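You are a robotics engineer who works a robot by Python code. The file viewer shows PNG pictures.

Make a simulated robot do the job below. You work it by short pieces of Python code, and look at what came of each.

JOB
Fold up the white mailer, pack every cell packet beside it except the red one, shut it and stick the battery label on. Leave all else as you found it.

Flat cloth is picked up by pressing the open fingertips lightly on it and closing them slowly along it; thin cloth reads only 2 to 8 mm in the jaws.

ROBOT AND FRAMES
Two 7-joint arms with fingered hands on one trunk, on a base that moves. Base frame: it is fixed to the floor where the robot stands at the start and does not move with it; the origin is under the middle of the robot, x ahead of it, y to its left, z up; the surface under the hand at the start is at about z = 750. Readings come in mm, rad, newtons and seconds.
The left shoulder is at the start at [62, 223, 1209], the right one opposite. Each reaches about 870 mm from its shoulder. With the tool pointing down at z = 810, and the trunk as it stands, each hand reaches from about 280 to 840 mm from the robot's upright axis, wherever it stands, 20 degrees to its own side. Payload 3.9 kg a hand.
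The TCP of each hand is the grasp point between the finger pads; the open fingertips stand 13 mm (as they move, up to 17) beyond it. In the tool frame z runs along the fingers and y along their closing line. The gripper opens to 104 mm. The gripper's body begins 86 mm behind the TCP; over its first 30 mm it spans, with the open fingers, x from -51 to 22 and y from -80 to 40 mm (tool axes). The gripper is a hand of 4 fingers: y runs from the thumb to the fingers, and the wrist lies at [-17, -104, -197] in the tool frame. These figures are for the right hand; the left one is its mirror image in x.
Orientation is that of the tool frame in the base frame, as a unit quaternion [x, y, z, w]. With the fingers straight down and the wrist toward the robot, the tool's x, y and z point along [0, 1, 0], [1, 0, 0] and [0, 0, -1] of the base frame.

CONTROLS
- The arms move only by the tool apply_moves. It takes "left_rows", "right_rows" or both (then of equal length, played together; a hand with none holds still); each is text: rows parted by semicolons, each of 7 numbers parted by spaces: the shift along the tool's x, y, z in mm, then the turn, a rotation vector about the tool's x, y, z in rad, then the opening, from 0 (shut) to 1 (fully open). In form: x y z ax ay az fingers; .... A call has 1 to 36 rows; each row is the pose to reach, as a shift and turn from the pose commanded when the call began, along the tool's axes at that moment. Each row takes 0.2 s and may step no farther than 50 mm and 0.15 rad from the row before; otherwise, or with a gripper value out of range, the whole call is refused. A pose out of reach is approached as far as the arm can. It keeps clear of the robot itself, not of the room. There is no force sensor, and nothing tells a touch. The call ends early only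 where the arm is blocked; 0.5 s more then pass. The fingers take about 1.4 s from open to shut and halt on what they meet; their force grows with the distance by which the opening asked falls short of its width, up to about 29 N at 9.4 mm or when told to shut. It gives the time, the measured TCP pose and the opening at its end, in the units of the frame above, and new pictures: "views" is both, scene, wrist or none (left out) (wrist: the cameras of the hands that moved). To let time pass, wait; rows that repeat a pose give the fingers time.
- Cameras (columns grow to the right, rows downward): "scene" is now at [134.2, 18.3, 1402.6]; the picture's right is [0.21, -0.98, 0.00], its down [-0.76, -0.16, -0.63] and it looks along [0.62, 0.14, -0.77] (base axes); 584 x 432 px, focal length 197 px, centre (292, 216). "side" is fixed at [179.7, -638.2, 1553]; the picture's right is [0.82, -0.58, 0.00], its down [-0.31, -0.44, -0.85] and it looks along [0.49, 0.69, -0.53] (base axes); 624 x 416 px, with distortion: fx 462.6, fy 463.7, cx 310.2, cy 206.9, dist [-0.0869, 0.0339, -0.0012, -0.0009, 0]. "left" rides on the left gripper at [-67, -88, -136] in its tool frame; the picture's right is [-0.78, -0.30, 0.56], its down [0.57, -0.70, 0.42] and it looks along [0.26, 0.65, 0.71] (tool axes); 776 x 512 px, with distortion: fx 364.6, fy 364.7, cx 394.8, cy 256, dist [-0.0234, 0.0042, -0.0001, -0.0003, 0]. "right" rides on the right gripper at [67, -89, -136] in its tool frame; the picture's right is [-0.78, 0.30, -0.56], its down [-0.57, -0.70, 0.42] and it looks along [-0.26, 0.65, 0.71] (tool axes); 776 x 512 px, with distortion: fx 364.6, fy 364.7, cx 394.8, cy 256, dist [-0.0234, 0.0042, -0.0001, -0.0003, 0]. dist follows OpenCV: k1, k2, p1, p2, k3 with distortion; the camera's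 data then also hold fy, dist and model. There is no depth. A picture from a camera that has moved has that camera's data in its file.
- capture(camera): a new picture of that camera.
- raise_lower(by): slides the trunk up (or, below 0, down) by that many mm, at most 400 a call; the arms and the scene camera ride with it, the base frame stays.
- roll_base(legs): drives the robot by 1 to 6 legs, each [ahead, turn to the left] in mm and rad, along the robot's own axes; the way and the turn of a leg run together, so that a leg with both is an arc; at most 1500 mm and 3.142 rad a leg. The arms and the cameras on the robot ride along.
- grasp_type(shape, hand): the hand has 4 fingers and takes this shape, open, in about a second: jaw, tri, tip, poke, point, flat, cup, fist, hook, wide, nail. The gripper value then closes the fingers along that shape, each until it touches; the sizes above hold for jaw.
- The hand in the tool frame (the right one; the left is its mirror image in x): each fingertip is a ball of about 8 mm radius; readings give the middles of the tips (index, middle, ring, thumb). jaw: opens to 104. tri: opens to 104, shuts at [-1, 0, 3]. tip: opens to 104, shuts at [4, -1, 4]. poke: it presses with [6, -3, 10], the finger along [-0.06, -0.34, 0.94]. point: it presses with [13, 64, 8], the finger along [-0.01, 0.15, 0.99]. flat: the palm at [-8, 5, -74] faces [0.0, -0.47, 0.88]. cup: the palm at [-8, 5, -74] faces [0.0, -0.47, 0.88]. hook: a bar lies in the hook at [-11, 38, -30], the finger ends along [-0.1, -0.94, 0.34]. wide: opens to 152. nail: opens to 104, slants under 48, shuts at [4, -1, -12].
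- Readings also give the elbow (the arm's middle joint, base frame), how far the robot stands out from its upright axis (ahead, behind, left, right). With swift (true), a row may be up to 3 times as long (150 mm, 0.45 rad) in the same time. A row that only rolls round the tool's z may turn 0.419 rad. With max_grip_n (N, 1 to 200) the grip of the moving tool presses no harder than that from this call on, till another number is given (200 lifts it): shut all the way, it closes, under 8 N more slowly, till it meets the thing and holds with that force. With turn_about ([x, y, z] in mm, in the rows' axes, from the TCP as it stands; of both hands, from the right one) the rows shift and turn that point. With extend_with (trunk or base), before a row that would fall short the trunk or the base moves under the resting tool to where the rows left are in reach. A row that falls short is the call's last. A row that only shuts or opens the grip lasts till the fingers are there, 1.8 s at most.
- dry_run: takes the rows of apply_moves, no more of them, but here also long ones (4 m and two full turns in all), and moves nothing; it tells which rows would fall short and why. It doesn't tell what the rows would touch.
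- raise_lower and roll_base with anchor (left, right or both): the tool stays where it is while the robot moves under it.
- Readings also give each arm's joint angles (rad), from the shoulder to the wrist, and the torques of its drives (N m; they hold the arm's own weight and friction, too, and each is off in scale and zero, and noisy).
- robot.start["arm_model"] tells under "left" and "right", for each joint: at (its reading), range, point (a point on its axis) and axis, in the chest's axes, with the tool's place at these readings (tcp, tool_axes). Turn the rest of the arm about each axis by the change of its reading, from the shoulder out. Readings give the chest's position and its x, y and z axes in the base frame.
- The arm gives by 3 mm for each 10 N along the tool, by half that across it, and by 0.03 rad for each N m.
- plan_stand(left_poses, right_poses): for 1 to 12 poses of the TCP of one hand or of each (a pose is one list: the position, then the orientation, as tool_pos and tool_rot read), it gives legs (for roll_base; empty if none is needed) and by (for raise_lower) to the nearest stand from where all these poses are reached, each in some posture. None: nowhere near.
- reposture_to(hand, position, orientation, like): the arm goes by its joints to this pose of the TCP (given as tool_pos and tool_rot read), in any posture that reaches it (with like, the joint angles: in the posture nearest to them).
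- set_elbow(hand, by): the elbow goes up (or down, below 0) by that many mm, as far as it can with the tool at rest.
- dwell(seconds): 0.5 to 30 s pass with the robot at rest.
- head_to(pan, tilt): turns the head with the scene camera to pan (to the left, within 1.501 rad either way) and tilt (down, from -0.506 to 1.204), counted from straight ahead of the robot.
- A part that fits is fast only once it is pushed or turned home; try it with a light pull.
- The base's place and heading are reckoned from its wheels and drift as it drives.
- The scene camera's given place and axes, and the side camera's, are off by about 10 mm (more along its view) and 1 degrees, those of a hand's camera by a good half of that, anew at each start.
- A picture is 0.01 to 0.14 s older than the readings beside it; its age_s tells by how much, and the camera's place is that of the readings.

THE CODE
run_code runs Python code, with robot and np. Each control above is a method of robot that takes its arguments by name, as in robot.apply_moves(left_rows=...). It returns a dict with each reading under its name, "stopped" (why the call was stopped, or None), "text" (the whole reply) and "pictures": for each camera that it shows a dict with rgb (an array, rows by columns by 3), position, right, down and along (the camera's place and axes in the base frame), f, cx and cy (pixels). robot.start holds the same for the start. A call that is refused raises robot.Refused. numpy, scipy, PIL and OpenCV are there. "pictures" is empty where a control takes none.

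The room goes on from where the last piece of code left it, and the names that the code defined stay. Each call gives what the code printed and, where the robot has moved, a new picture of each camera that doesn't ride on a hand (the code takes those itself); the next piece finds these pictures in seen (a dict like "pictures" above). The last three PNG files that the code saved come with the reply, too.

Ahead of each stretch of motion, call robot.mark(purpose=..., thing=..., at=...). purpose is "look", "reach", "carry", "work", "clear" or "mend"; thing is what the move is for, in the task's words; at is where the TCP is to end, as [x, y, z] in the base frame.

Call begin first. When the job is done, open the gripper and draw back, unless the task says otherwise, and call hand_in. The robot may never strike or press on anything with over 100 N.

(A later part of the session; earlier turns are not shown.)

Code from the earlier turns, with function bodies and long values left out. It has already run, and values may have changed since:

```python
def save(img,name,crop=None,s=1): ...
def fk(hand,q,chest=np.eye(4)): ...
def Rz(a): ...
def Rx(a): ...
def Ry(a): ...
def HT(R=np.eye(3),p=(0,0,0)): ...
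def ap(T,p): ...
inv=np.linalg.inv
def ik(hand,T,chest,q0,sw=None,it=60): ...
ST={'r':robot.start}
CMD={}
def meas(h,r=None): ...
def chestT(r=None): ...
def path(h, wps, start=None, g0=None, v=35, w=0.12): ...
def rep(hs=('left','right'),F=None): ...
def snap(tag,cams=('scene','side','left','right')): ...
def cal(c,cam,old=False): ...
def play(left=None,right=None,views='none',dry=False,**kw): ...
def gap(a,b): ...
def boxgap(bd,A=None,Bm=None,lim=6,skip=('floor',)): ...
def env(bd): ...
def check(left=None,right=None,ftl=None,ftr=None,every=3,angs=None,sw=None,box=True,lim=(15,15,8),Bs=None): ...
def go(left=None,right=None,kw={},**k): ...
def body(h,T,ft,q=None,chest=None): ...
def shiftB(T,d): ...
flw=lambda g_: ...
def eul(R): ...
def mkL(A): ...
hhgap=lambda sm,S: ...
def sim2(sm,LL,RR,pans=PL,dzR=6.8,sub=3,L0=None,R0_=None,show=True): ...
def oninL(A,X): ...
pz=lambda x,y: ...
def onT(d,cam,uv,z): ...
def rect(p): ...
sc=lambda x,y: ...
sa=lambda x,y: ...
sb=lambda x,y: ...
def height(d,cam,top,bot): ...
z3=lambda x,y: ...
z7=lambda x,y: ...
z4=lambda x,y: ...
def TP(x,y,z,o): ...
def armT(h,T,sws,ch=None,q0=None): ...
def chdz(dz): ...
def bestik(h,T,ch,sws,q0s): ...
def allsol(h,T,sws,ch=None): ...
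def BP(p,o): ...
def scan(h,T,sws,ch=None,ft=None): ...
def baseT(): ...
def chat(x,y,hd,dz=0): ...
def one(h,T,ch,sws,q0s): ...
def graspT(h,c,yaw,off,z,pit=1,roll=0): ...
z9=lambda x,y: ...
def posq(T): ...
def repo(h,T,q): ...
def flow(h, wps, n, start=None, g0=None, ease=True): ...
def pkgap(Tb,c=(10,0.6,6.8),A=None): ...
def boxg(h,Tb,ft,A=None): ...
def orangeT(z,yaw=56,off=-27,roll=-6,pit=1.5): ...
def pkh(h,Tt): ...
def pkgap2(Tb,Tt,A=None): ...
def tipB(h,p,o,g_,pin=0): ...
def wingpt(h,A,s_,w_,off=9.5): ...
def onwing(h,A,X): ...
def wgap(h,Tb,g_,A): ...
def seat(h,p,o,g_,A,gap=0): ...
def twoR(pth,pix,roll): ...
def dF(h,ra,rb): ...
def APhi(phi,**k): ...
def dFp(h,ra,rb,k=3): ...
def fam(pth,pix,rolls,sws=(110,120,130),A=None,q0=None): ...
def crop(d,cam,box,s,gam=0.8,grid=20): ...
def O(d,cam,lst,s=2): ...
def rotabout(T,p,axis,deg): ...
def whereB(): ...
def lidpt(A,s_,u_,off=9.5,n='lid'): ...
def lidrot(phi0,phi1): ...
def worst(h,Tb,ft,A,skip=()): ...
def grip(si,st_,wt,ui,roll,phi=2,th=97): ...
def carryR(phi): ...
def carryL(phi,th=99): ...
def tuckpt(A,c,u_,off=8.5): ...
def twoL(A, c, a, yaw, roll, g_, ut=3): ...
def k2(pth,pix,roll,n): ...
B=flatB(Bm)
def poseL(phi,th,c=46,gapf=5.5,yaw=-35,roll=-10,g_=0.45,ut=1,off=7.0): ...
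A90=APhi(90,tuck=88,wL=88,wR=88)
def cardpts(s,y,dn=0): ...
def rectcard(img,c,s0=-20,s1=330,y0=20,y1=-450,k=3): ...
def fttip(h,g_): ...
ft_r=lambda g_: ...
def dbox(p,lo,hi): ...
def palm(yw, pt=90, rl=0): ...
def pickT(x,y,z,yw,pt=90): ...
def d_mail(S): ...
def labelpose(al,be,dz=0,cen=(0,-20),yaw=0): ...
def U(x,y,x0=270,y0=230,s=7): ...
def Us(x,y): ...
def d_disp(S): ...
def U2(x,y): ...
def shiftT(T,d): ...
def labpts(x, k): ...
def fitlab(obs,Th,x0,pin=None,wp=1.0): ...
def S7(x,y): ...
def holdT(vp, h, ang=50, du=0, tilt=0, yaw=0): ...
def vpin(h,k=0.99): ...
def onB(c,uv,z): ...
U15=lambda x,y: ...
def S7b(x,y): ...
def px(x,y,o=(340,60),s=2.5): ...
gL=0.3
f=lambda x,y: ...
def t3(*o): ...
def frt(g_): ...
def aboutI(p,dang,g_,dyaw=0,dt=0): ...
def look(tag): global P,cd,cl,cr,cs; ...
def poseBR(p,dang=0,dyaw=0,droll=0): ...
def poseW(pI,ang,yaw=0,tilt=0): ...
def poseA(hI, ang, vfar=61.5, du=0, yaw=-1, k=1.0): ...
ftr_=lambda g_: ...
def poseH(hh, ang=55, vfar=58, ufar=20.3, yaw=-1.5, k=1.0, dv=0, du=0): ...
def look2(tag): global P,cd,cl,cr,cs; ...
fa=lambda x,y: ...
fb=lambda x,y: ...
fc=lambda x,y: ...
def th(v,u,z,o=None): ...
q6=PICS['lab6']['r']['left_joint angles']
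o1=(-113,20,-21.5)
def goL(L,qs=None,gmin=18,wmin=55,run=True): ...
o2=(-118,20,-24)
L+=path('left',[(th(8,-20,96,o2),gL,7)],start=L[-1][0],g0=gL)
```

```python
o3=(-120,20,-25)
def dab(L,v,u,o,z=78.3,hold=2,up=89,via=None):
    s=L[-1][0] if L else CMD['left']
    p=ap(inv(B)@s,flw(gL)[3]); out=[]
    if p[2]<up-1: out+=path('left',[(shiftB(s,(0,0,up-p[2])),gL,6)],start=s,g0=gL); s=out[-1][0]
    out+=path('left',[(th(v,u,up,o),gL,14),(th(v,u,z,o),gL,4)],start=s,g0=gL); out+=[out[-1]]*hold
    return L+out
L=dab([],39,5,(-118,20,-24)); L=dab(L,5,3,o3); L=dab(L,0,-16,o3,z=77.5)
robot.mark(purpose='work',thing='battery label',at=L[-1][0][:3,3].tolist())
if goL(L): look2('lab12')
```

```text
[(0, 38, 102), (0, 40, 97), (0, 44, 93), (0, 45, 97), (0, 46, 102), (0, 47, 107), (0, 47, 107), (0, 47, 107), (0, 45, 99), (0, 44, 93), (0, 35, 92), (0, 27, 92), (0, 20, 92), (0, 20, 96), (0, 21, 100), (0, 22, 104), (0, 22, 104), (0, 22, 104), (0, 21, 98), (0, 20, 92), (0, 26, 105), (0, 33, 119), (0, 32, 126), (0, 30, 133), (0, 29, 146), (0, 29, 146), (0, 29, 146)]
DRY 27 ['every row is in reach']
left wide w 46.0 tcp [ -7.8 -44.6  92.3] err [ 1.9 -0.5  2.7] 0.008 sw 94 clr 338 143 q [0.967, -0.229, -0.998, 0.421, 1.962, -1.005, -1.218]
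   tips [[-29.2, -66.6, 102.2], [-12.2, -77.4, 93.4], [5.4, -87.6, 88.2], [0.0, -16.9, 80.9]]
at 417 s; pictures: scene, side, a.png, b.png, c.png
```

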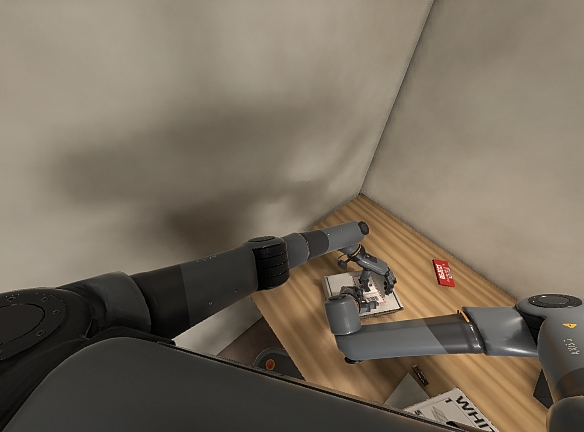

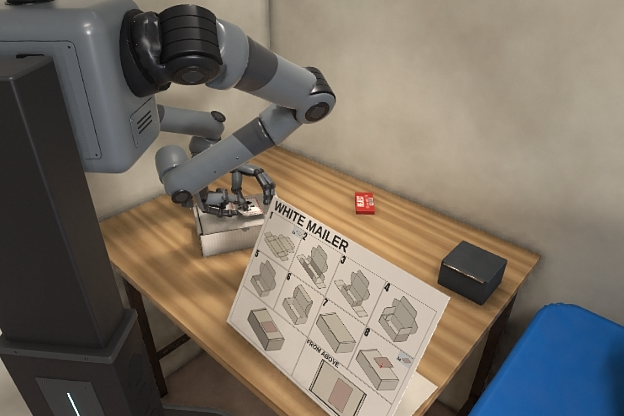

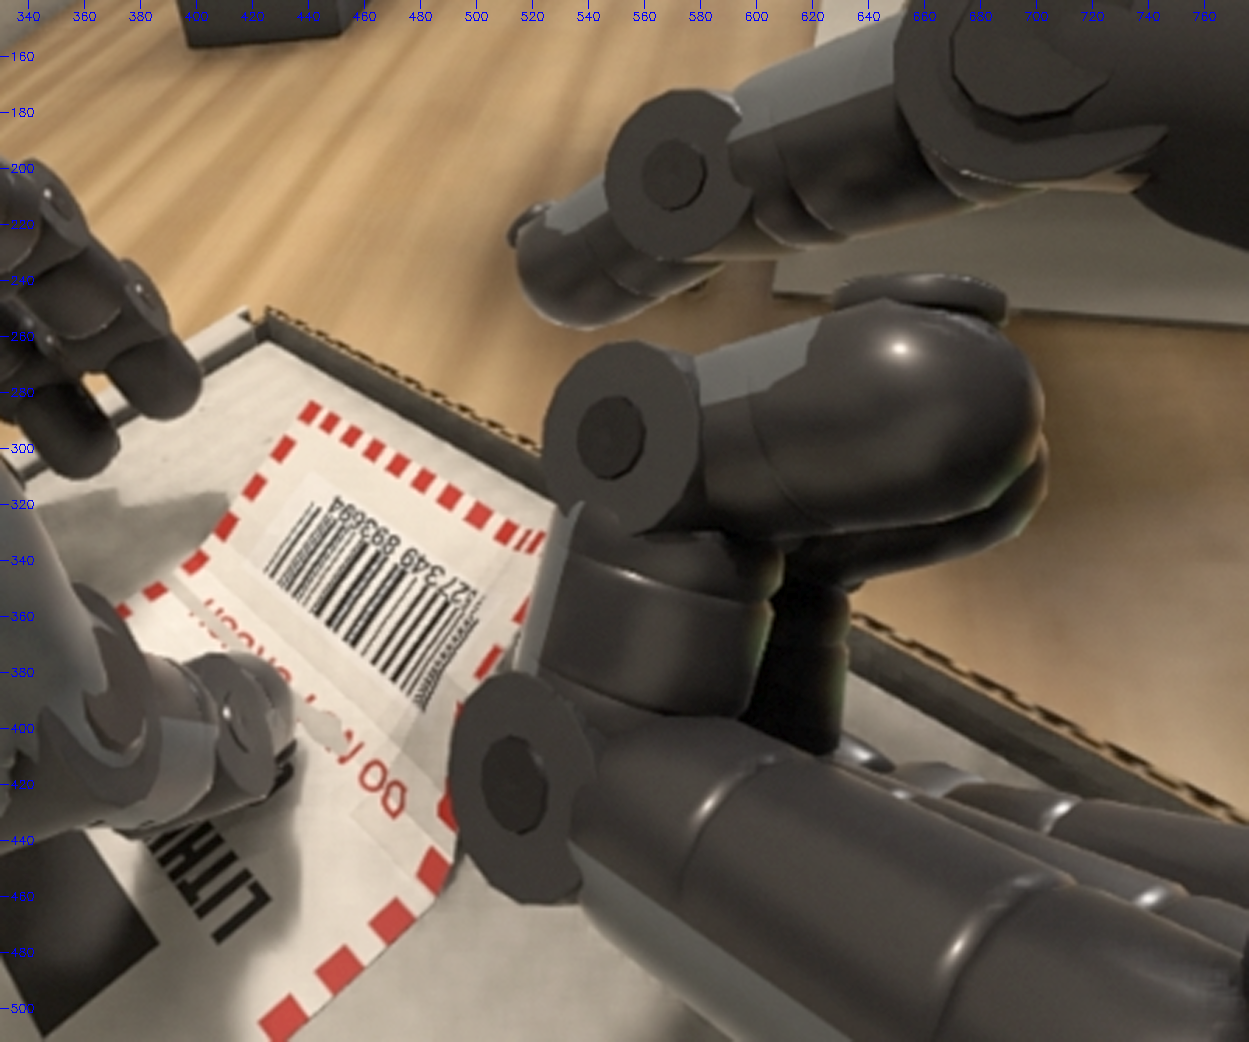

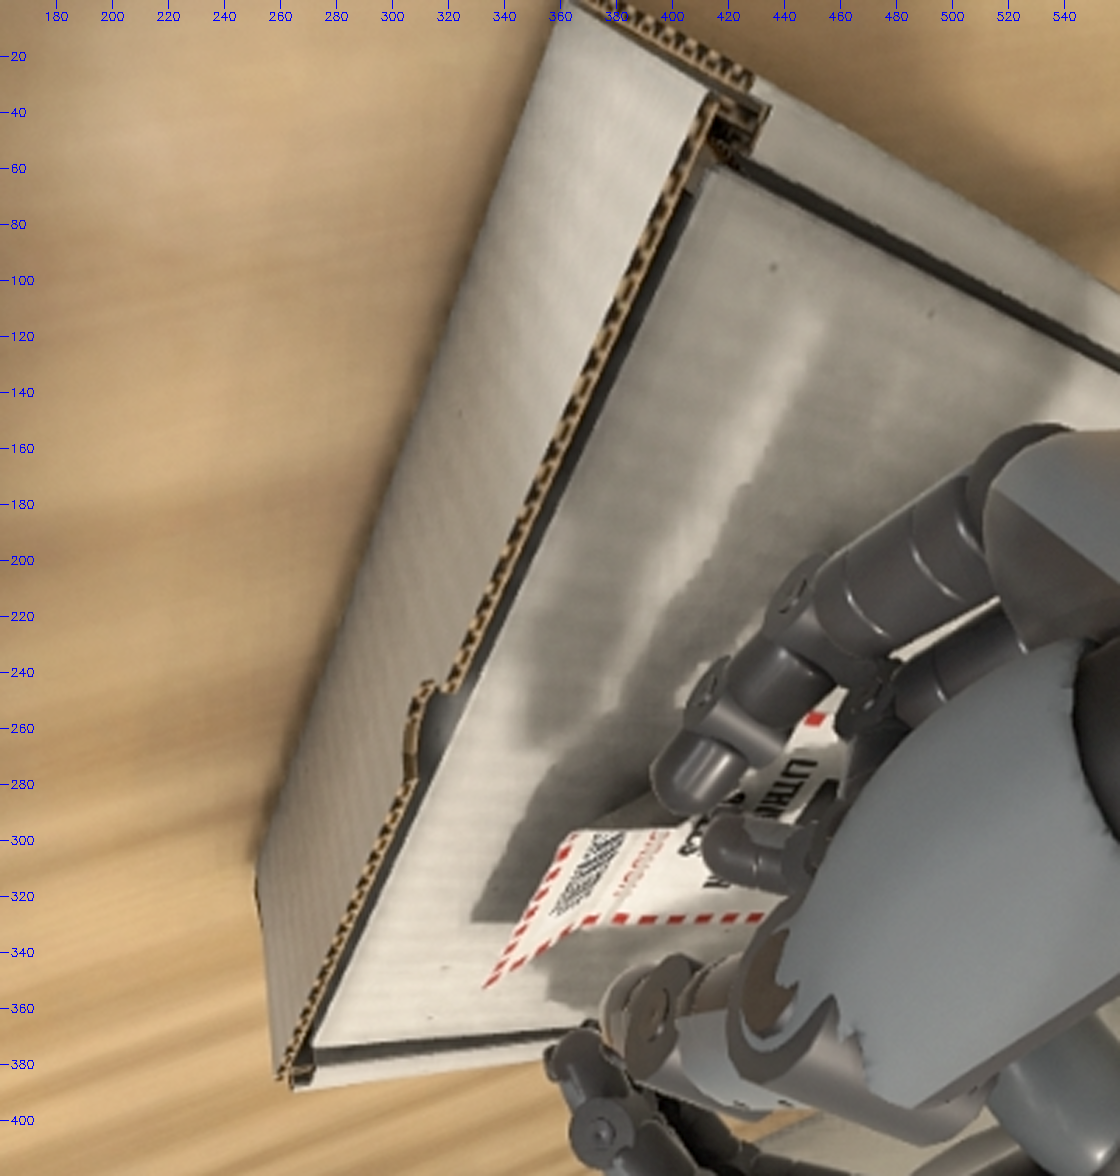

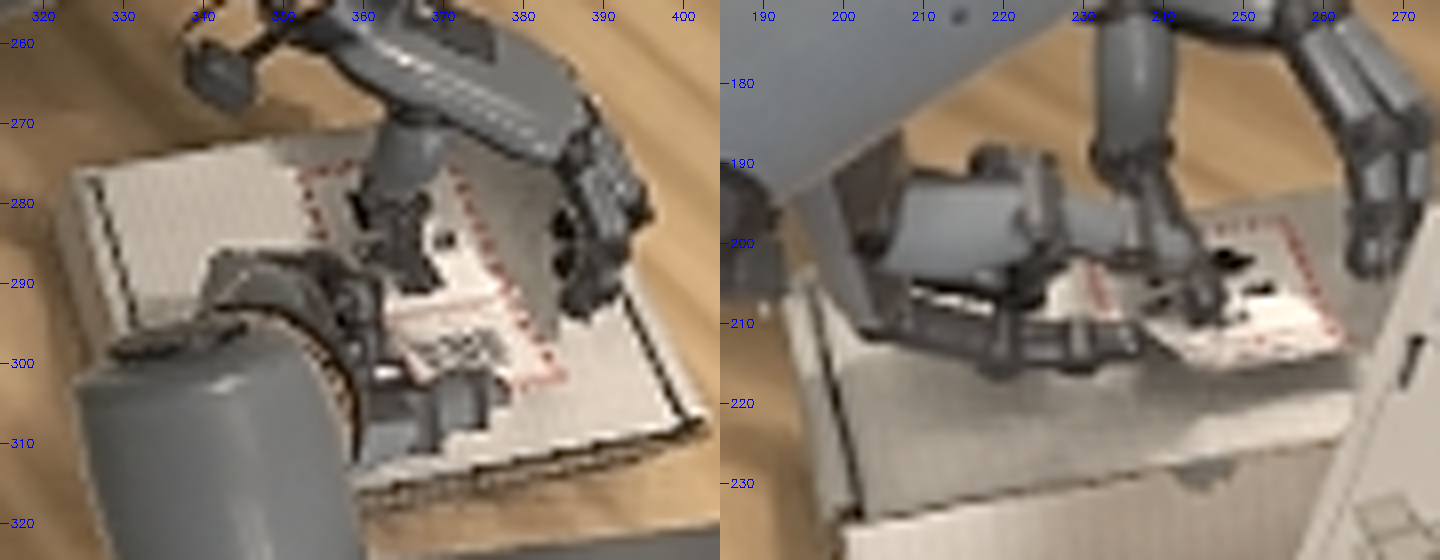

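```python
Tr0=CMD['right']
R=path('right',[(shiftB(Tr0,(-7,15,0)),0.3,3)])
L=[(th(0,-16,76.3,o3),gL)]
robot.mark(purpose='clear',thing='battery label',at=R[-1][0][:3,3].tolist())
r=play(L,R); rep(); look2('lab13')
```

```text
left wide w 46.9 tcp [-10.7 -43.7  94. ] err [-0.9  0.4  5.6] 0.010 sw 101 clr 337 145 q [0.97, -0.239, -0.99, 0.405, 1.958, -1.011, -1.222]
   tips [[-32.0, -65.8, 103.9], [-15.0, -76.5, 95.1], [2.6, -86.7, 89.8], [-1.3, -15.8, 81.7]]
right tip w 30.1 tcp [-51.6  27.3 116.6] err [ 0.1 -0.8 -1.1] 0.004 sw 77 clr 77 307 q [0.822, 0.791, -1.934, 2.091, 0.122, -1.658, 0.363]
   tips [[-46.3, 33.3, 93.6], [-44.4, 66.0, 144.1], [-30.1, 67.2, 158.9], [-65.4, 17.1, 134.4]]
at 419 s; pictures: scene, side, a.png, b.png, c.png
```

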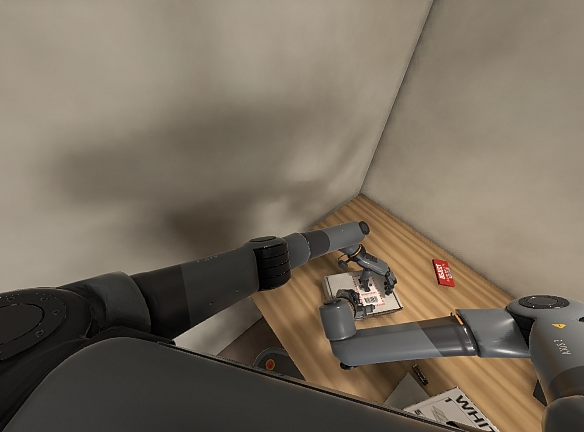

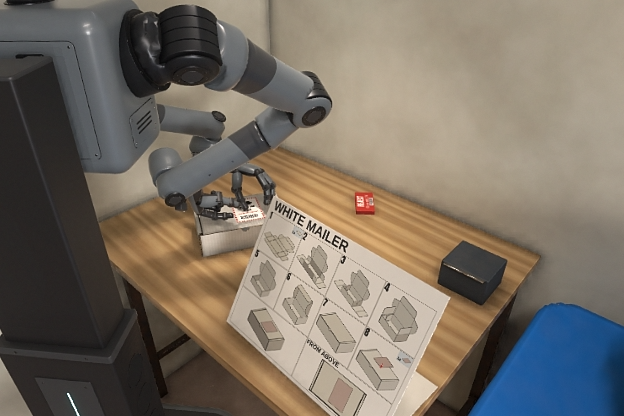

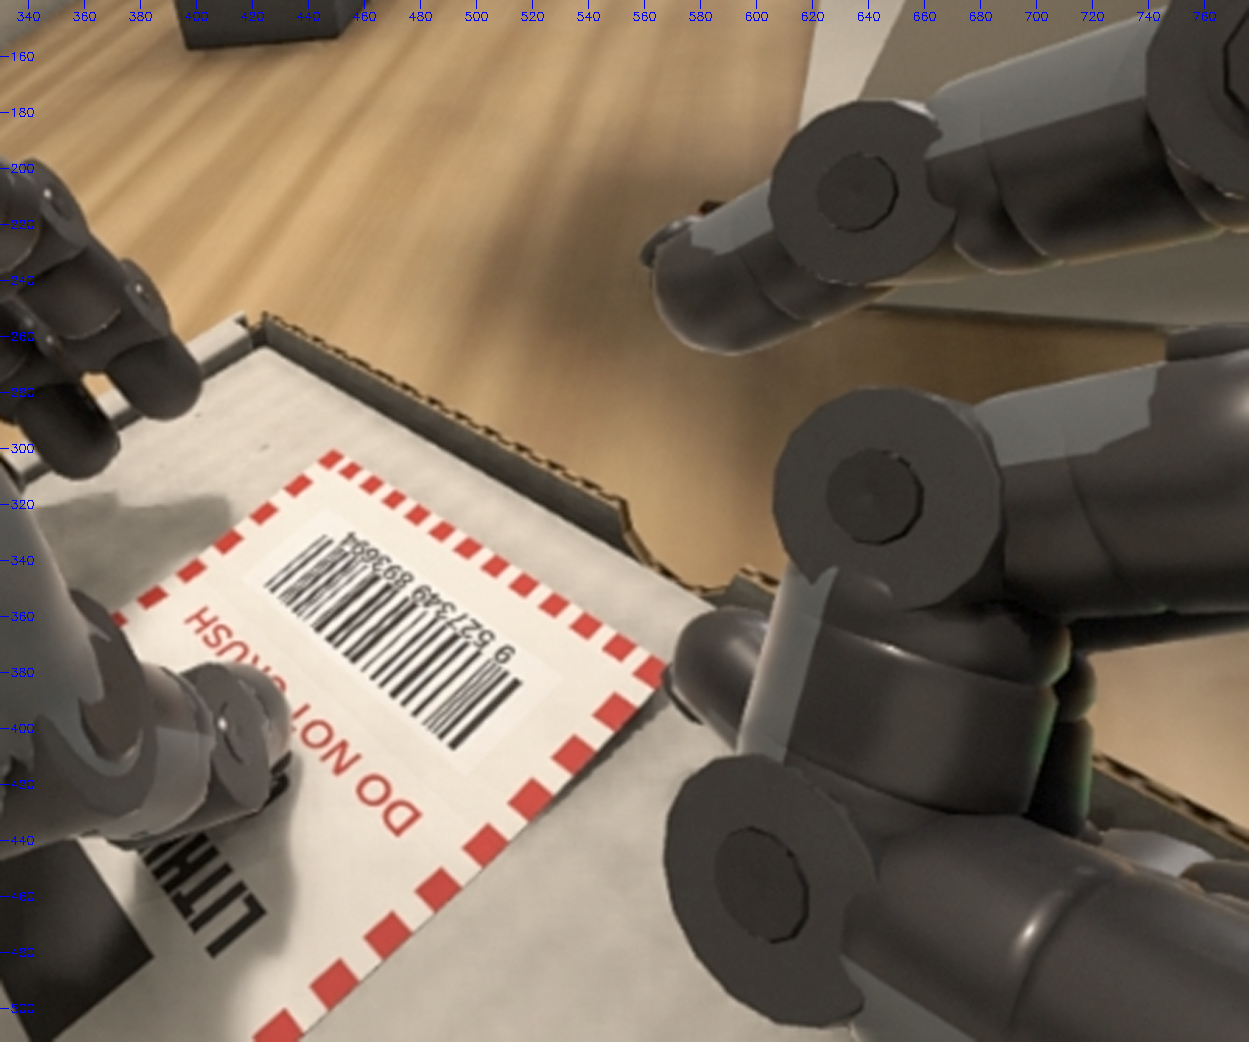

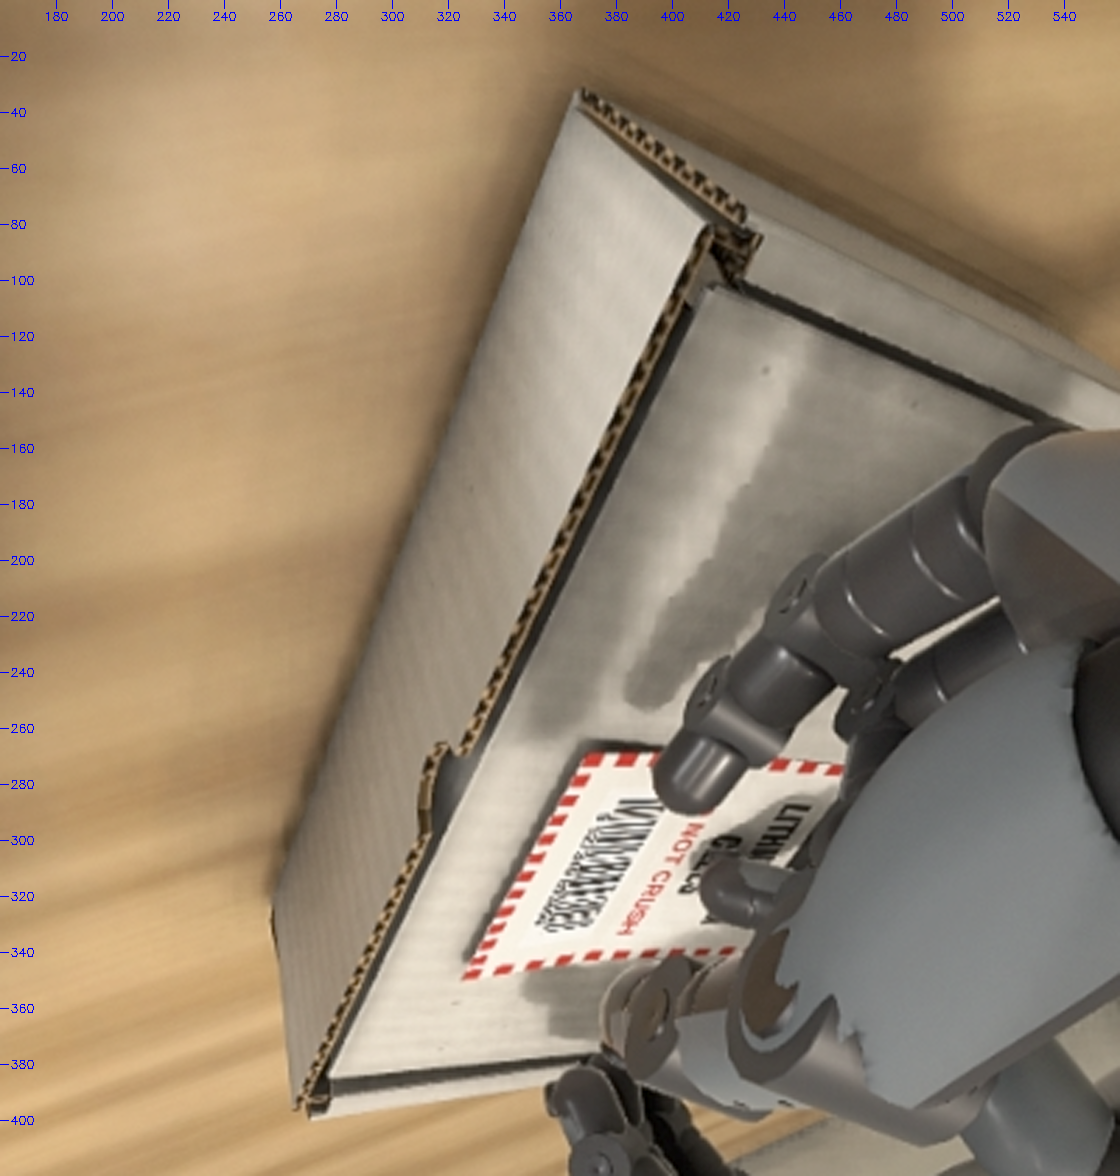

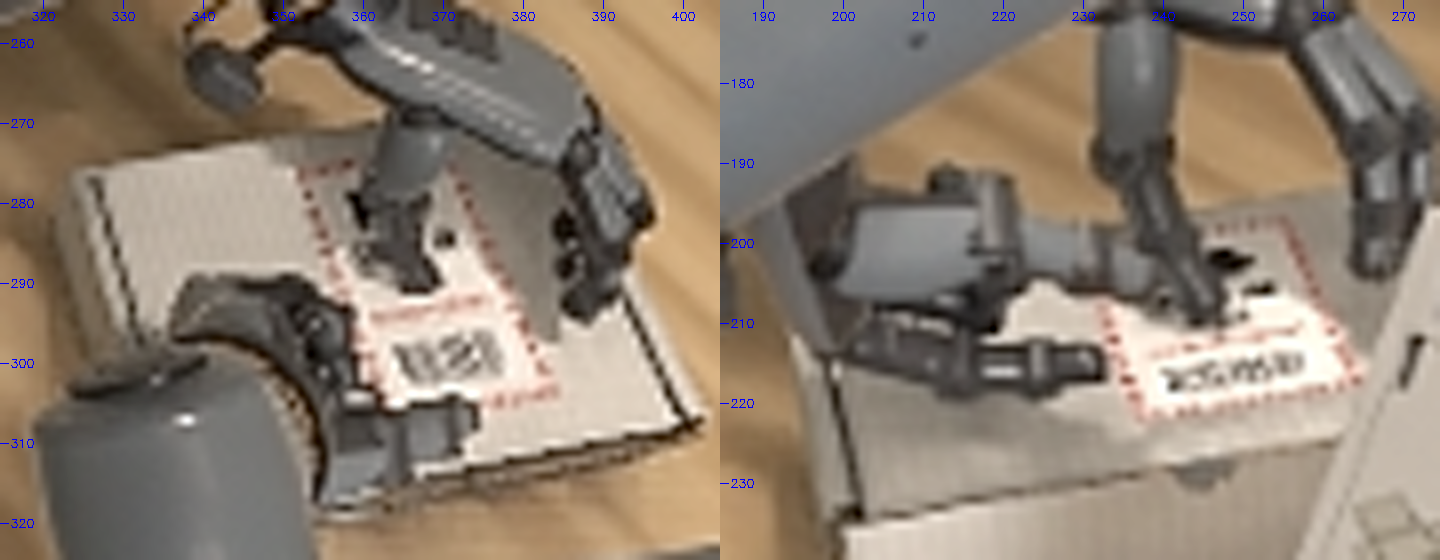

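```python
qr=ST['r']['right_joint angles']; ql=ST['r']['left_joint angles']; ch=chestT(); TB4=inv(B)@CMD['right']
print(eul(TB4[:3,:3]) if True else '', 'chest in B',ap(inv(B),ch[:3,3]).round(0), 'elbow',ap(inv(B),np.array(ST['r']['right_elbow'])).round(0))
def frt(g_):
    return np.array([[7.3+4.7*g_,4.5+53.5*g_,3],[-11,-4.5,-48],[-30,-7,-55],[0.1,-5.2-54.8*g_,2.6-1.6*g_]])
o4=(-110,18,-20)
spots=[(0,5,76.5),(-38,6,75.5),(-38,-19,75.5),(-38,-44,75.5),(0,-44,76.5),(38,-44,77.5)]
for o_ in [o3,o4,(-102,18,-15),(-95,15,-12)]:
    s=''
    for p_ in spots:
        TL=th(*p_,o_); q2,e2=ik('left',TL,ch,q6); bl=body('left',TL,flw(0.3),q2,ch); s+=' | e%.0f q4 %.2f w%d c%d'%(e2,q2[3],env(bl)[1],env(bl)[0])
    print(o_,s,ap(inv(B)@TL,flw(0.3))[:3,2].round(0))
BLs=[]
for p_,o_ in [((-38,6,76),o3),((-38,6,90),(-115,20,-22)),((-38,-44,90),o4)]:
    TL=th(*p_,o_); q2,e2=ik('left',TL,ch,q6); BLs.append(body('left',TL,flw(0.3),q2,ch))
for p_ in [(-130,40,220),(-150,30,280),(-170,0,300),(-120,60,300),(-170,-50,350)]:
  for dy in (0,25,50):
    T=B@HT(Rz(dy)@TB4[:3,:3],np.array(p_,float)); q,e=ik('right',T,ch,qr); br=body('right',T,frt(1),q,ch)
    print(p_,dy,'e%.0f'%e,env(br),np.round(q,1),[gap(b,br)[0] for b in BLs])
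```

```text
(np.float64(74.0), np.float64(-62.6), np.float64(-31.6)) chest in B [-299.  345.  582.] elbow [-206. -119.  442.]
(-120, 20, -25)  | e0 q4 0.74 w104 c258 | e0 q4 0.95 w94 c224 | e0 q4 0.71 w128 c230 | e16 q4 0.32 w183 c238 | e34 q4 0.28 w176 c271 | e52 q4 0.28 w164 c304 [100.  91.  86.]
(-110, 18, -20)  | e0 q4 1.12 w63 c264 | e0 q4 1.24 w60 c229 | e0 q4 1.09 w84 c235 | e0 q4 0.91 w113 c228 | e0 q4 0.73 w123 c264 | e6 q4 0.52 w145 c300 [97. 91. 87.]
(-102, 18, -15)  | e0 q4 1.32 w37 c257 | e0 q4 1.39 w43 c223 | e0 q4 1.28 w59 c213 | e0 q4 1.15 w82 c204 | e0 q4 1.05 w84 c240 | e0 q4 0.90 w91 c276 [97. 92. 90.]
(-95, 15, -12)  | e0 q4 1.37 w47 c236 | e0 q4 1.41 w68 c202 | e0 q4 1.30 w82 c191 | e0 q4 1.18 w97 c182 | e0 q4 1.14 w78 c218 | e0 q4 1.05 w72 c254 [94. 90. 89.]
(-130, 40, 220) 0 e8 (92, 371, 160.7) [ 0.8  1.  -2.   2.5 -0.  -1.9  0.4] [60, 41, 30]
(-130, 40, 220) 25 e27 (87, 377, 160.7) [ 0.9  1.1 -2.3  2.5 -0.4 -1.6  0.1] [79, 65, 48]
(-130, 40, 220) 50 e20 (56, 386, 160.7) [ 1.   1.4 -2.6  2.5 -0.8 -1.2 -0.1] [98, 83, 70]
(-150, 30, 280) 0 e66 (73, 393, 220.7) [ 0.3  1.1 -1.6  2.5 -0.3 -2.  -0.1] [103, 86, 67]
(-150, 30, 280) 25 e131 (69, 389, 220.7) [ 1.   1.4 -2.5  2.5 -0.6 -1.6  0. ] [118, 103, 79]
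(-150, 30, 280) 50 e148 (59, 448, 220.7) [ 0.9  2.1 -2.6  2.5 -1.  -0.8 -0.3] [129, 116, 91]
(-170, 0, 300) 0 e161 (72, 412, 240.7) [ 0.7  1.5 -1.9  2.5 -0.2 -1.9  0.1] [132, 119, 93]
(-170, 0, 300) 25 e296 (92, 452, 240.7) [ 0.6  2.6 -2.6  2.5 -1.1 -0.7 -0.2] [142, 133, 106]
(-170, 0, 300) 50 e176 (86, 479, 240.7) [ 0.8  2.6 -2.4  2.5 -1.4 -0.3 -0. ] [154, 145, 117]
(-120, 60, 300) 0 e76 (127, 330, 240.7) [ 0.9  1.  -1.9  2.5  0.2 -2.   0.4] [77, 59, 44]
(-120, 60, 300) 25 e130 (85, 380, 240.7) [ 0.7  1.3 -2.   2.5 -0.4 -1.8 -0.2] [87, 70, 55]
(-120, 60, 300) 50 e274 (67, 407, 240.7) [ 0.9  2.3 -2.6  2.5 -1.  -0.7 -0.6] [98, 81, 68]
(-170, -50, 350) 0 e381 (107, 440, 290.7) [ 0.8  2.6 -2.1  2.5 -0.2 -1.1 -0.3] [155, 143, 122]
(-170, -50, 350) 25 e234 (95, 473, 290.7) [ 0.4  2.6 -1.8  2.5 -0.8 -0.5  0.2] [162, 150, 140]
(-170, -50, 350) 50 e118 (74, 463, 290.7) [ 1.   2.6 -2.3  2.5 -1.1  0.1 -0.2] [171, 160, 149]
at 419 s; pictures: none, as the robot has not moved
```

```python
print(robot.start['right_joint angles'], robot.start['arm_model']['right']['range'])
Tup=shiftB(CMD['right'],(-12,12,85)); qu,e=ik('right',Tup,ch,qr); print(np.round(qu,2),e,env(body('right',Tup,frt(0.5),qu,ch)))
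TLw=th(20,-25,100,o3); qlw,_=ik('left',TLw,ch,q6); blw=body('left',TLw,flw(0.3),qlw,ch); bln=body('left',meas('left'),flw(0.3),ql,ch)
print('gap up',gap(body('right',Tup,frt(0.5),qu,ch),bln))
rng=np.random.default_rng(0); res=[]
for i in range(1500):
    qf=np.array(qu)+rng.normal(size=7)*[0.35,0.3,0.45,0.25,0.4,0.5,0.3]+[0,0,0.3,-0.1,0,0.7,-0.2]
    if qf[3]>2.3: continue
    T=fk('right',qf,ch)[0]; p=ap(inv(B),T[:3,3])
    if not(p[2]>300 and p[2]<420 and p[0]<-40): continue
    bf=body('right',T,frt(1),qf,ch); gf=min(gap(b,bf)[0] for b in BLs); ef=env(bf)
    if gf<90 or ef[0]<110: continue
    m=[1e9]*3
    for t in np.linspace(0.1,0.9,7):
        q=qu+(qf-qu)*t; Tt=fk('right',q,ch)[0]; b_=body('right',Tt,frt(1),q,ch); e_=env(b_); m=[min(m[0],e_[0]),min(m[1],gap(b_,bln)[0]),min(m[2],e_[2])]
    if m[0]>95 and m[1]>40 and m[2]>135: res.append((np.linalg.norm(qf-qu),qf,p,m,gf,ef,T))
res.sort(key=lambda x:x[0])
for x in res[:10]: print(round(x[0],2),np.round(x[1],2),x[2].round(0),np.round(x[3]),x[4],x[5],'z',(inv(B)@x[6])[:3,2].round(1))
```

```text
[-0.003, 0.794, 0.476, 2.028, 0.899, -1.569, 0.026] [[-1.15192, 2.96706], [-0.40143, 2.56563], [-2.56563, 2.56563], [0.03491, 2.51327], [-2.86234, 2.86234], [-2.00713, 2.00713], [-3.00197, 3.00197]]
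[ 0.9  0.9 -1.9  2.4  0.2 -1.8  0.3] 8.339635744181019e-05 (112, 312, 162.9)
gap up (27, 'r0', 'cam')
at 419 s; pictures: none, as the robot has not moved
```

```python
Tup=shiftB(CMD['right'],(-40,5,70)); qu,e=ik('right',Tup,ch,qr); bu=body('right',Tup,frt(0.5),qu,ch); print(np.round(qu,2),e,env(bu),gap(bu,bln))
from scipy.optimize import minimize
def evalq(qf,full=False):
    T=fk('right',qf,ch)[0]; p=ap(inv(B),T[:3,3]); bf=body('right',T,frt(1),qf,ch); gf=min(gap(b,bf)[0] for b in BLs[1:]); ef=env(bf)
    m=[ef[0],1e9,ef[2]]
    for t in (0.15,0.3,0.5,0.75):
        q=qu+(qf-qu)*t; Tt=fk('right',q,ch)[0]; b_=body('right',Tt,frt(1),q,ch); e_=env(b_); m=[min(m[0],e_[0]),min(m[1],gap(b_,bln)[0]),min(m[2],e_[2])]
    c=np.linalg.norm(qf-qu)+0.03*(max(0,100-gf)+max(0,85-m[0])*2+max(0,130-ef[0])+max(0,45-m[1])*2+max(0,140-m[2])*2+max(0,230-ef[2]))+5*max(0,qf[3]-2.3)
    return (c,p.round(0),np.round(m),gf,ef,(inv(B)@T)[:3,2].round(1)) if full else c
qu=np.array(qu); best=qu+[0.2,0.2,0,-0.15,0,0.3,0]; bc=evalq(best); sg=0.25
import time; t0=time.time()
for i in range(900):
    c_=best+rng.normal(size=7)*sg*rng.choice([1,0.4,0.15]); v_=evalq(c_)
    if v_<bc: best,bc=c_,v_
    if time.time()-t0>40: break
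print(i,np.round(best,2),evalq(best,True))
```

```text
[ 0.8  0.9 -1.9  2.4  0.1 -1.8  0.4] 0.019810087631419823 (92, 340, 147.9) (52, 'palm', 'cam')
689 [ 0.7  1.6 -1.4  2.3  0.5 -2.3  0.6] (np.float64(1.0662014353474139), array([-195., -244.,  381.]), array([ 95.,  45., 144.]), 104, (134, 287, 321.1), array([-0.9, -0.5,  0.1]))
at 419 s; pictures: none, as the robot has not moved
```

```python
seq=[((0,5,76.5),o3),((-38,6,75.5),o3),((-38,-19,75.5),(-119,20,-24)),((-38,-44,75.5),(-113,19,-22)),((0,-44,76.5),(-111,18,-20)),((38,-44,77.5),(-106,18,-18))]
BLs=[]
for p_,o_ in seq:
    for z in (p_[2],89):
        TL=th(p_[0],p_[1],z,o_); q2,e2=ik('left',TL,ch,q6); BLs.append(body('left',TL,flw(0.3),q2,ch))
    print(p_,'e%.0f q4 %.2f'%(e2,q2[3]),env(BLs[-1]))
for p_ in [(-120,30,200),(-135,20,205),(-150,0,215),(-140,40,190),(-160,-20,230),(-170,-50,260)]:
  for rr in [(0,0,0),(15,0,0),(15,0,-12),(0,-10,0),(0,10,0),(0,0,12),(15,10,12)]:
    T=B@HT(Rz(rr[0])@Ry(rr[1])@Rx(rr[2])@TB4[:3,:3],np.array(p_,float)); q,e=ik('right',T,ch,qr)
    if e>2: continue
    br=body('right',T,frt(1),q,ch); print(p_,rr,'e%.0f'%e,env(br),np.round(q,2),min(gap(b,br)[0] for b in BLs))
```

```text
(0, 5, 76.5) e0 q4 0.85 (254, 91, 80.5)
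(-38, 6, 75.5) e0 q4 1.03 (219, 83, 80.5)
(-38, -19, 75.5) e0 q4 0.89 (225, 106, 80.5)
(-38, -44, 75.5) e0 q4 0.88 (236, 114, 80.5)
(0, -44, 76.5) e0 q4 0.80 (264, 112, 80.5)
(38, -44, 77.5) e0 q4 0.80 (288, 101, 80.5)
(-120, 30, 200) (0, 0, 0) e0 (91, 367, 140.7) [ 0.8  1.  -2.   2.5  0.  -1.9  0.4] 29
(-120, 30, 200) (15, 0, 0) e0 (89, 374, 140.7) [ 0.9  1.1 -2.2  2.5 -0.2 -1.7  0.2] 39
(-120, 30, 200) (15, 0, -12) e0 (68, 381, 138.0) [ 0.9  0.9 -2.2  2.4 -0.2 -2.   0.3] 40
(-120, 30, 200) (0, -10, 0) e0 (77, 372, 145.5) [ 0.8  1.  -2.1  2.5 -0.2 -1.9  0.5] 32
(-120, 30, 200) (0, 10, 0) e0 (105, 342, 137.4) [ 0.8  1.  -1.9  2.5  0.2 -1.9  0.3] 27
(-135, 20, 205) (0, 0, 0) e0 (84, 380, 145.7) [ 0.8  1.1 -2.   2.5 -0.  -1.8  0.4] 42
(-135, 20, 205) (15, 0, -12) e0 (69, 380, 143.0) [ 0.9  0.9 -2.3  2.4 -0.3 -1.9  0.3] 54
(-135, 20, 205) (0, -10, 0) e0 (78, 384, 150.5) [ 0.8  1.1 -2.1  2.5 -0.3 -1.9  0.5] 46
(-135, 20, 205) (0, 10, 0) e0 (92, 360, 142.4) [ 0.8  1.  -2.   2.5  0.2 -1.9  0.3] 39
(-150, 0, 215) (15, 0, -12) e0 (68, 377, 153.0) [ 0.9  1.  -2.3  2.5 -0.3 -1.9  0.3] 71
(-140, 40, 190) (0, 0, 0) e0 (79, 379, 130.7) [ 0.8  0.9 -2.1  2.5 -0.  -1.9  0.4] 51
(-140, 40, 190) (15, 0, 0) e0 (80, 379, 130.7) [ 0.8  1.  -2.2  2.5 -0.3 -1.8  0.3] 61
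(-140, 40, 190) (15, 0, -12) e0 (58, 390, 128.0) [ 0.8  0.8 -2.3  2.4 -0.2 -2.   0.3] 62
(-140, 40, 190) (0, -10, 0) e0 (67, 385, 135.5) [ 0.8  0.9 -2.1  2.4 -0.3 -1.9  0.5] 52
(-140, 40, 190) (0, 10, 0) e0 (92, 354, 127.4) [ 0.8  0.9 -2.   2.5  0.2 -1.9  0.3] 50
(-160, -20, 230) (15, 0, -12) e1 (55, 378, 168.0) [ 0.9  1.2 -2.4  2.5 -0.4 -1.9  0.2] 83
at 419 s; pictures: none, as the robot has not moved
```

```python
Tend=B@HT(Rz(12)@Ry(3)@Rx(-3)@TB4[:3,:3],np.array([-143,22,205.]))
R=flow('right',[(shiftB(CMD['right'],(-14,3,28)),0.3),(B@HT(Rz(5)@Ry(2)@TB4[:3,:3],np.array([-100,28,180.])),0.6),(Tend,1.0)],9)
L=path('left',[(th(0,-16,89,o3),gL,6)])
print([boxgap(body('right',T,frt(g_)),A90,lim=15) for T,g_ in R])
robot.mark(purpose='clear',thing='battery label',at=Tend[:3,3].tolist())
ok=check(None,R,ftl=flw,ftr=frt,box=False,every=2,lim=(70,55,25))
r=play(L,R,dry=True)
if ok and 'every row is in reach' in r['text']:
    play(L,R); rep(); P=snap('lab14'); cl,cr,cs,cd=[cal(P[c],c) for c in ('left','right','scene','side')]
    save(crop(P,'left',(330,140,776,512),2.8,grid=20),'a.png'); save(P['right']['rgb'],'b.png',s=1.5)
```

```text
right max step 17 mm 0.047 rad
[{}, {}, {}, {}, {}, {}, {}, {}, {}]
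 1 hh(34, cam, palm) | r e0 sw75 j6 -1.7 j7 0.4 env(80, 316, 106.0) 
 3 hh(50, cam, palm) | r e0 sw74 j6 -1.7 j7 0.3 env(83, 337, 127.6) 
 5 hh(81, cam, palm) | r e0 sw72 j6 -1.8 j7 0.3 env(86, 366, 140.2) 
 7 hh(112, cam, r0) | r e0 sw68 j6 -1.8 j7 0.3 env(87, 377, 143.5) 
 8 hh(118, cam, r0) | r e0 sw66 j6 -1.8 j7 0.3 env(82, 378, 143.6) 
DRY 9 ['every row is in reach']
left wide w 45.9 tcp [-10.2 -43.6 101.8] err [-0.5  0.6  0.7] 0.003 sw 73 clr 335 114 q [0.942, -0.113, -1.131, 0.637, 2.04, -0.934, -1.126]
   tips [[-31.5, -65.6, 111.9], [-14.6, -76.3, 103.1], [3.1, -86.6, 97.9], [-0.9, -15.8, 89.3]]
right tip w 101.3 tcp [-142.    22.   204.7] err [ 1.   0.  -0.3] 0.005 sw 62 clr 84 412 q [0.778, 1.058, -2.136, 2.505, -0.216, -1.82, 0.202]
   tips [[-125.9, 39.4, 154.1], [-142.1, 63.1, 229.7], [-127.9, 68.1, 243.7], [-169.5, -1.7, 251.8]]
at 422 s; pictures: scene, side, a.png, b.png
```

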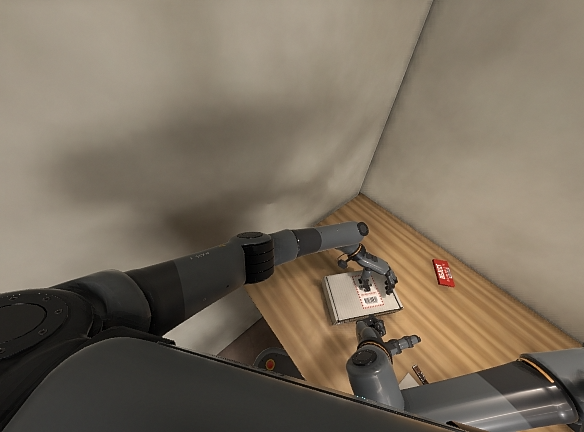

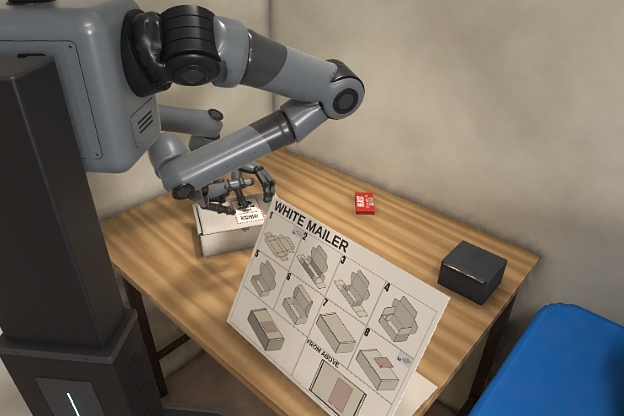

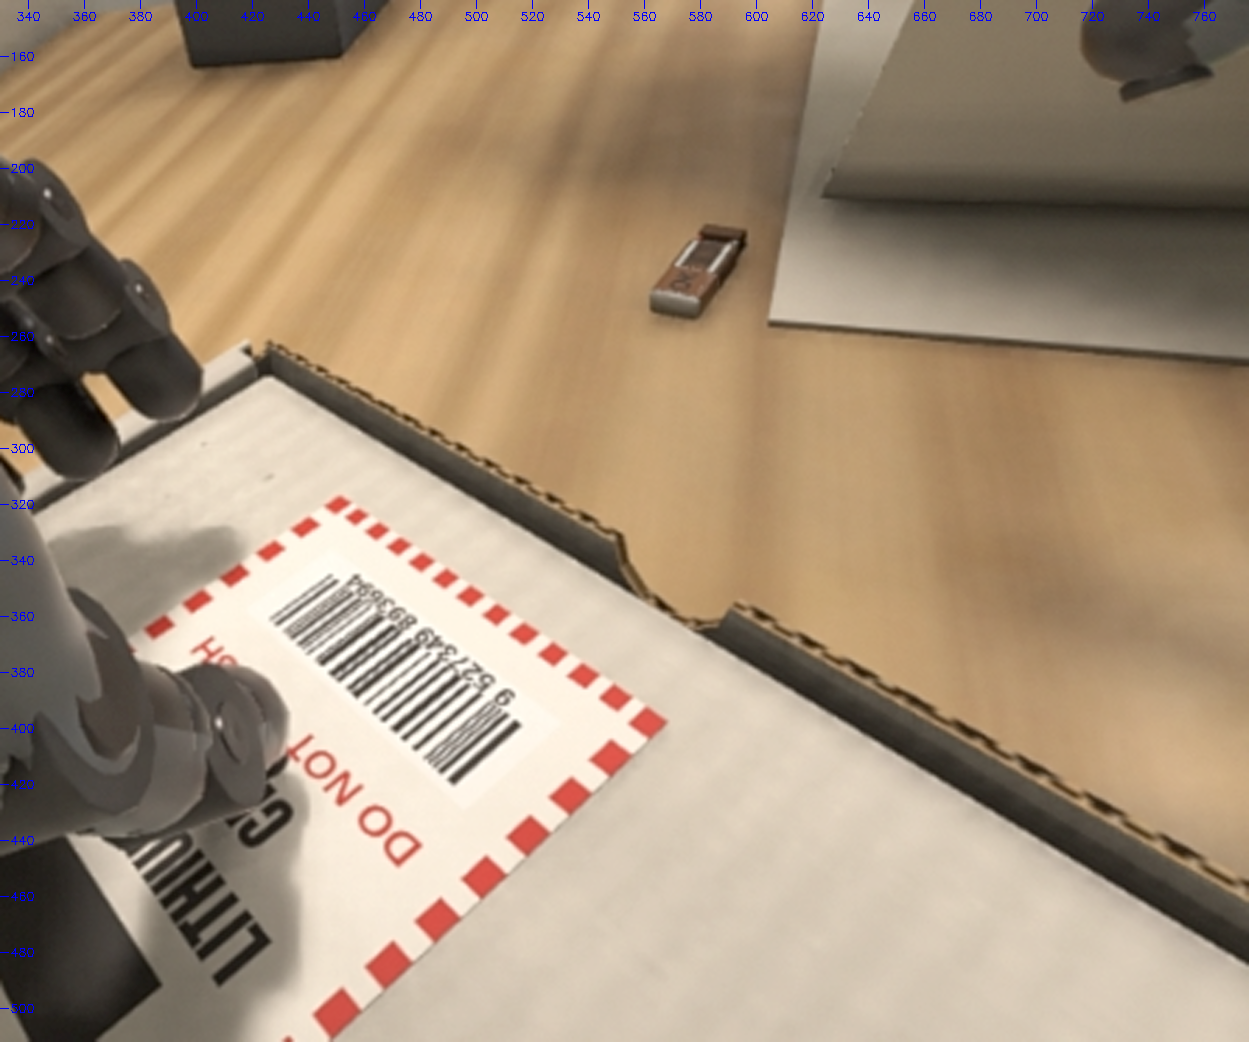

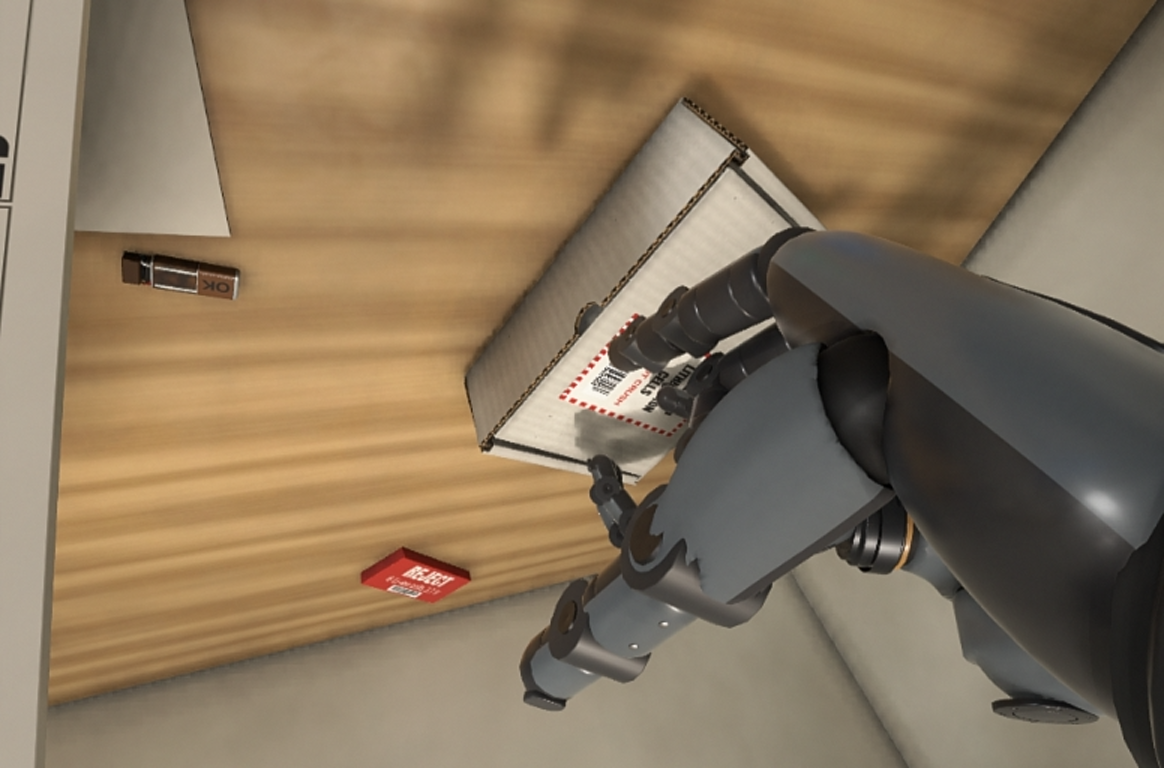

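```python
seq=[((-38,-19,75.5),(-119,20,-24)),((-38,6,75.5),o3)]
seq=[((-2,6,76.5),o3),((-38,7,75.5),o3),((-38,-18,75.5),(-119,20,-24)),((-38,-43,75.5),(-113,20,-21)),((0,-44,76.5),(-111,20,-19)),((38,-45,77.5),(-106,20,-17))]
L=[]
for p_,o_ in seq: L=dab(L,p_[0],p_[1],o_,z=p_[2],hold=2,up=87.5)
print(len(L),[(boxgap(body('left',th(*p_,o_),flw(gL)),A90,lim=4),ap(inv(B)@th(*p_,o_),flw(gL))[2].round(0)) for p_,o_ in seq])
robot.mark(purpose='work',thing='battery label',at=L[-1][0][:3,3].tolist())
if goL(L,gmin=30):
    P=snap('lab15'); cl,cr,cs,cd=[cal(P[c],c) for c in ('left','right','scene','side')]
    save(crop(P,'left',(330,140,776,512),2.8,grid=20),'a.png'); save(P['right']['rgb'],'b.png',s=1.5)
```

```text
55 [({'lid': (-6.5, 'tT')}, array([  3., -64.,  85.])), ({'lid': (-7.5, 'tT')}, array([-33., -63.,  84.])), ({'lid': (-7.5, 'tT')}, array([-32., -88.,  84.])), ({'lid': (-7.5, 'tT'), 'sR': (1.5, 'rT'), 'iR': (2.1, 'rT')}, array([ -25., -112.,   86.])), ({'lid': (-6.5, 'tT'), 'sR': (3.8, 'rT')}, array([  15., -112.,   89.])), ({'lid': (-5.5, 'tT')}, array([  58., -111.,   91.]))]
[(0, 117, 103), (0, 116, 89), (0, 116, 92), (0, 116, 96), (0, 117, 99), (0, 117, 99), (0, 117, 99), (0, 116, 94), (0, 116, 89), (0, 104, 86), (0, 92, 84), (0, 80, 82), (0, 80, 85), (0, 81, 88), (0, 81, 92), (0, 81, 92), (0, 81, 92), (0, 80, 87), (0, 80, 82), (0, 78, 93), (0, 76, 104), (0, 76, 108), (0, 76, 112), (0, 76, 116), (0, 76, 116), (0, 76, 116), (0, 76, 110), (0, 76, 104), (0, 67, 106), (0, 58, 108), (0, 57, 112), (0, 57, 116), (0, 57, 120), (0, 57, 120), (0, 57, 120), (0, 57, 114), (0, 58, 108), (0, 68, 107), (0, 78, 106), (0, 87, 105), (0, 87, 109), (0, 87, 113), (0, 87, 117), (0, 87, 117), (0, 87, 117), (0, 87, 111), (0, 87, 105), (0, 95, 102), (0, 103, 99), (0, 111, 96), (0, 111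, 100), (0, 111, 103), (0, 111, 107), (0, 111, 107), (0, 111, 107)]
DRY 55 ['every row is in reach']
left wide w 45.5 tcp [ 34.3 -71.3  95.8] err [0.6 2.8 5.5] 0.004 sw 76 clr 338 91 q [0.955, -0.026, -1.257, 0.78, 2.058, -0.585, -1.011]
   tips [[17.7, -97.5, 104.8], [37.7, -104.1, 98.8], [57.8, -109.9, 96.4], [37.3, -43.3, 84.0]]
at 434 s; pictures: scene, side, a.png, b.png
```

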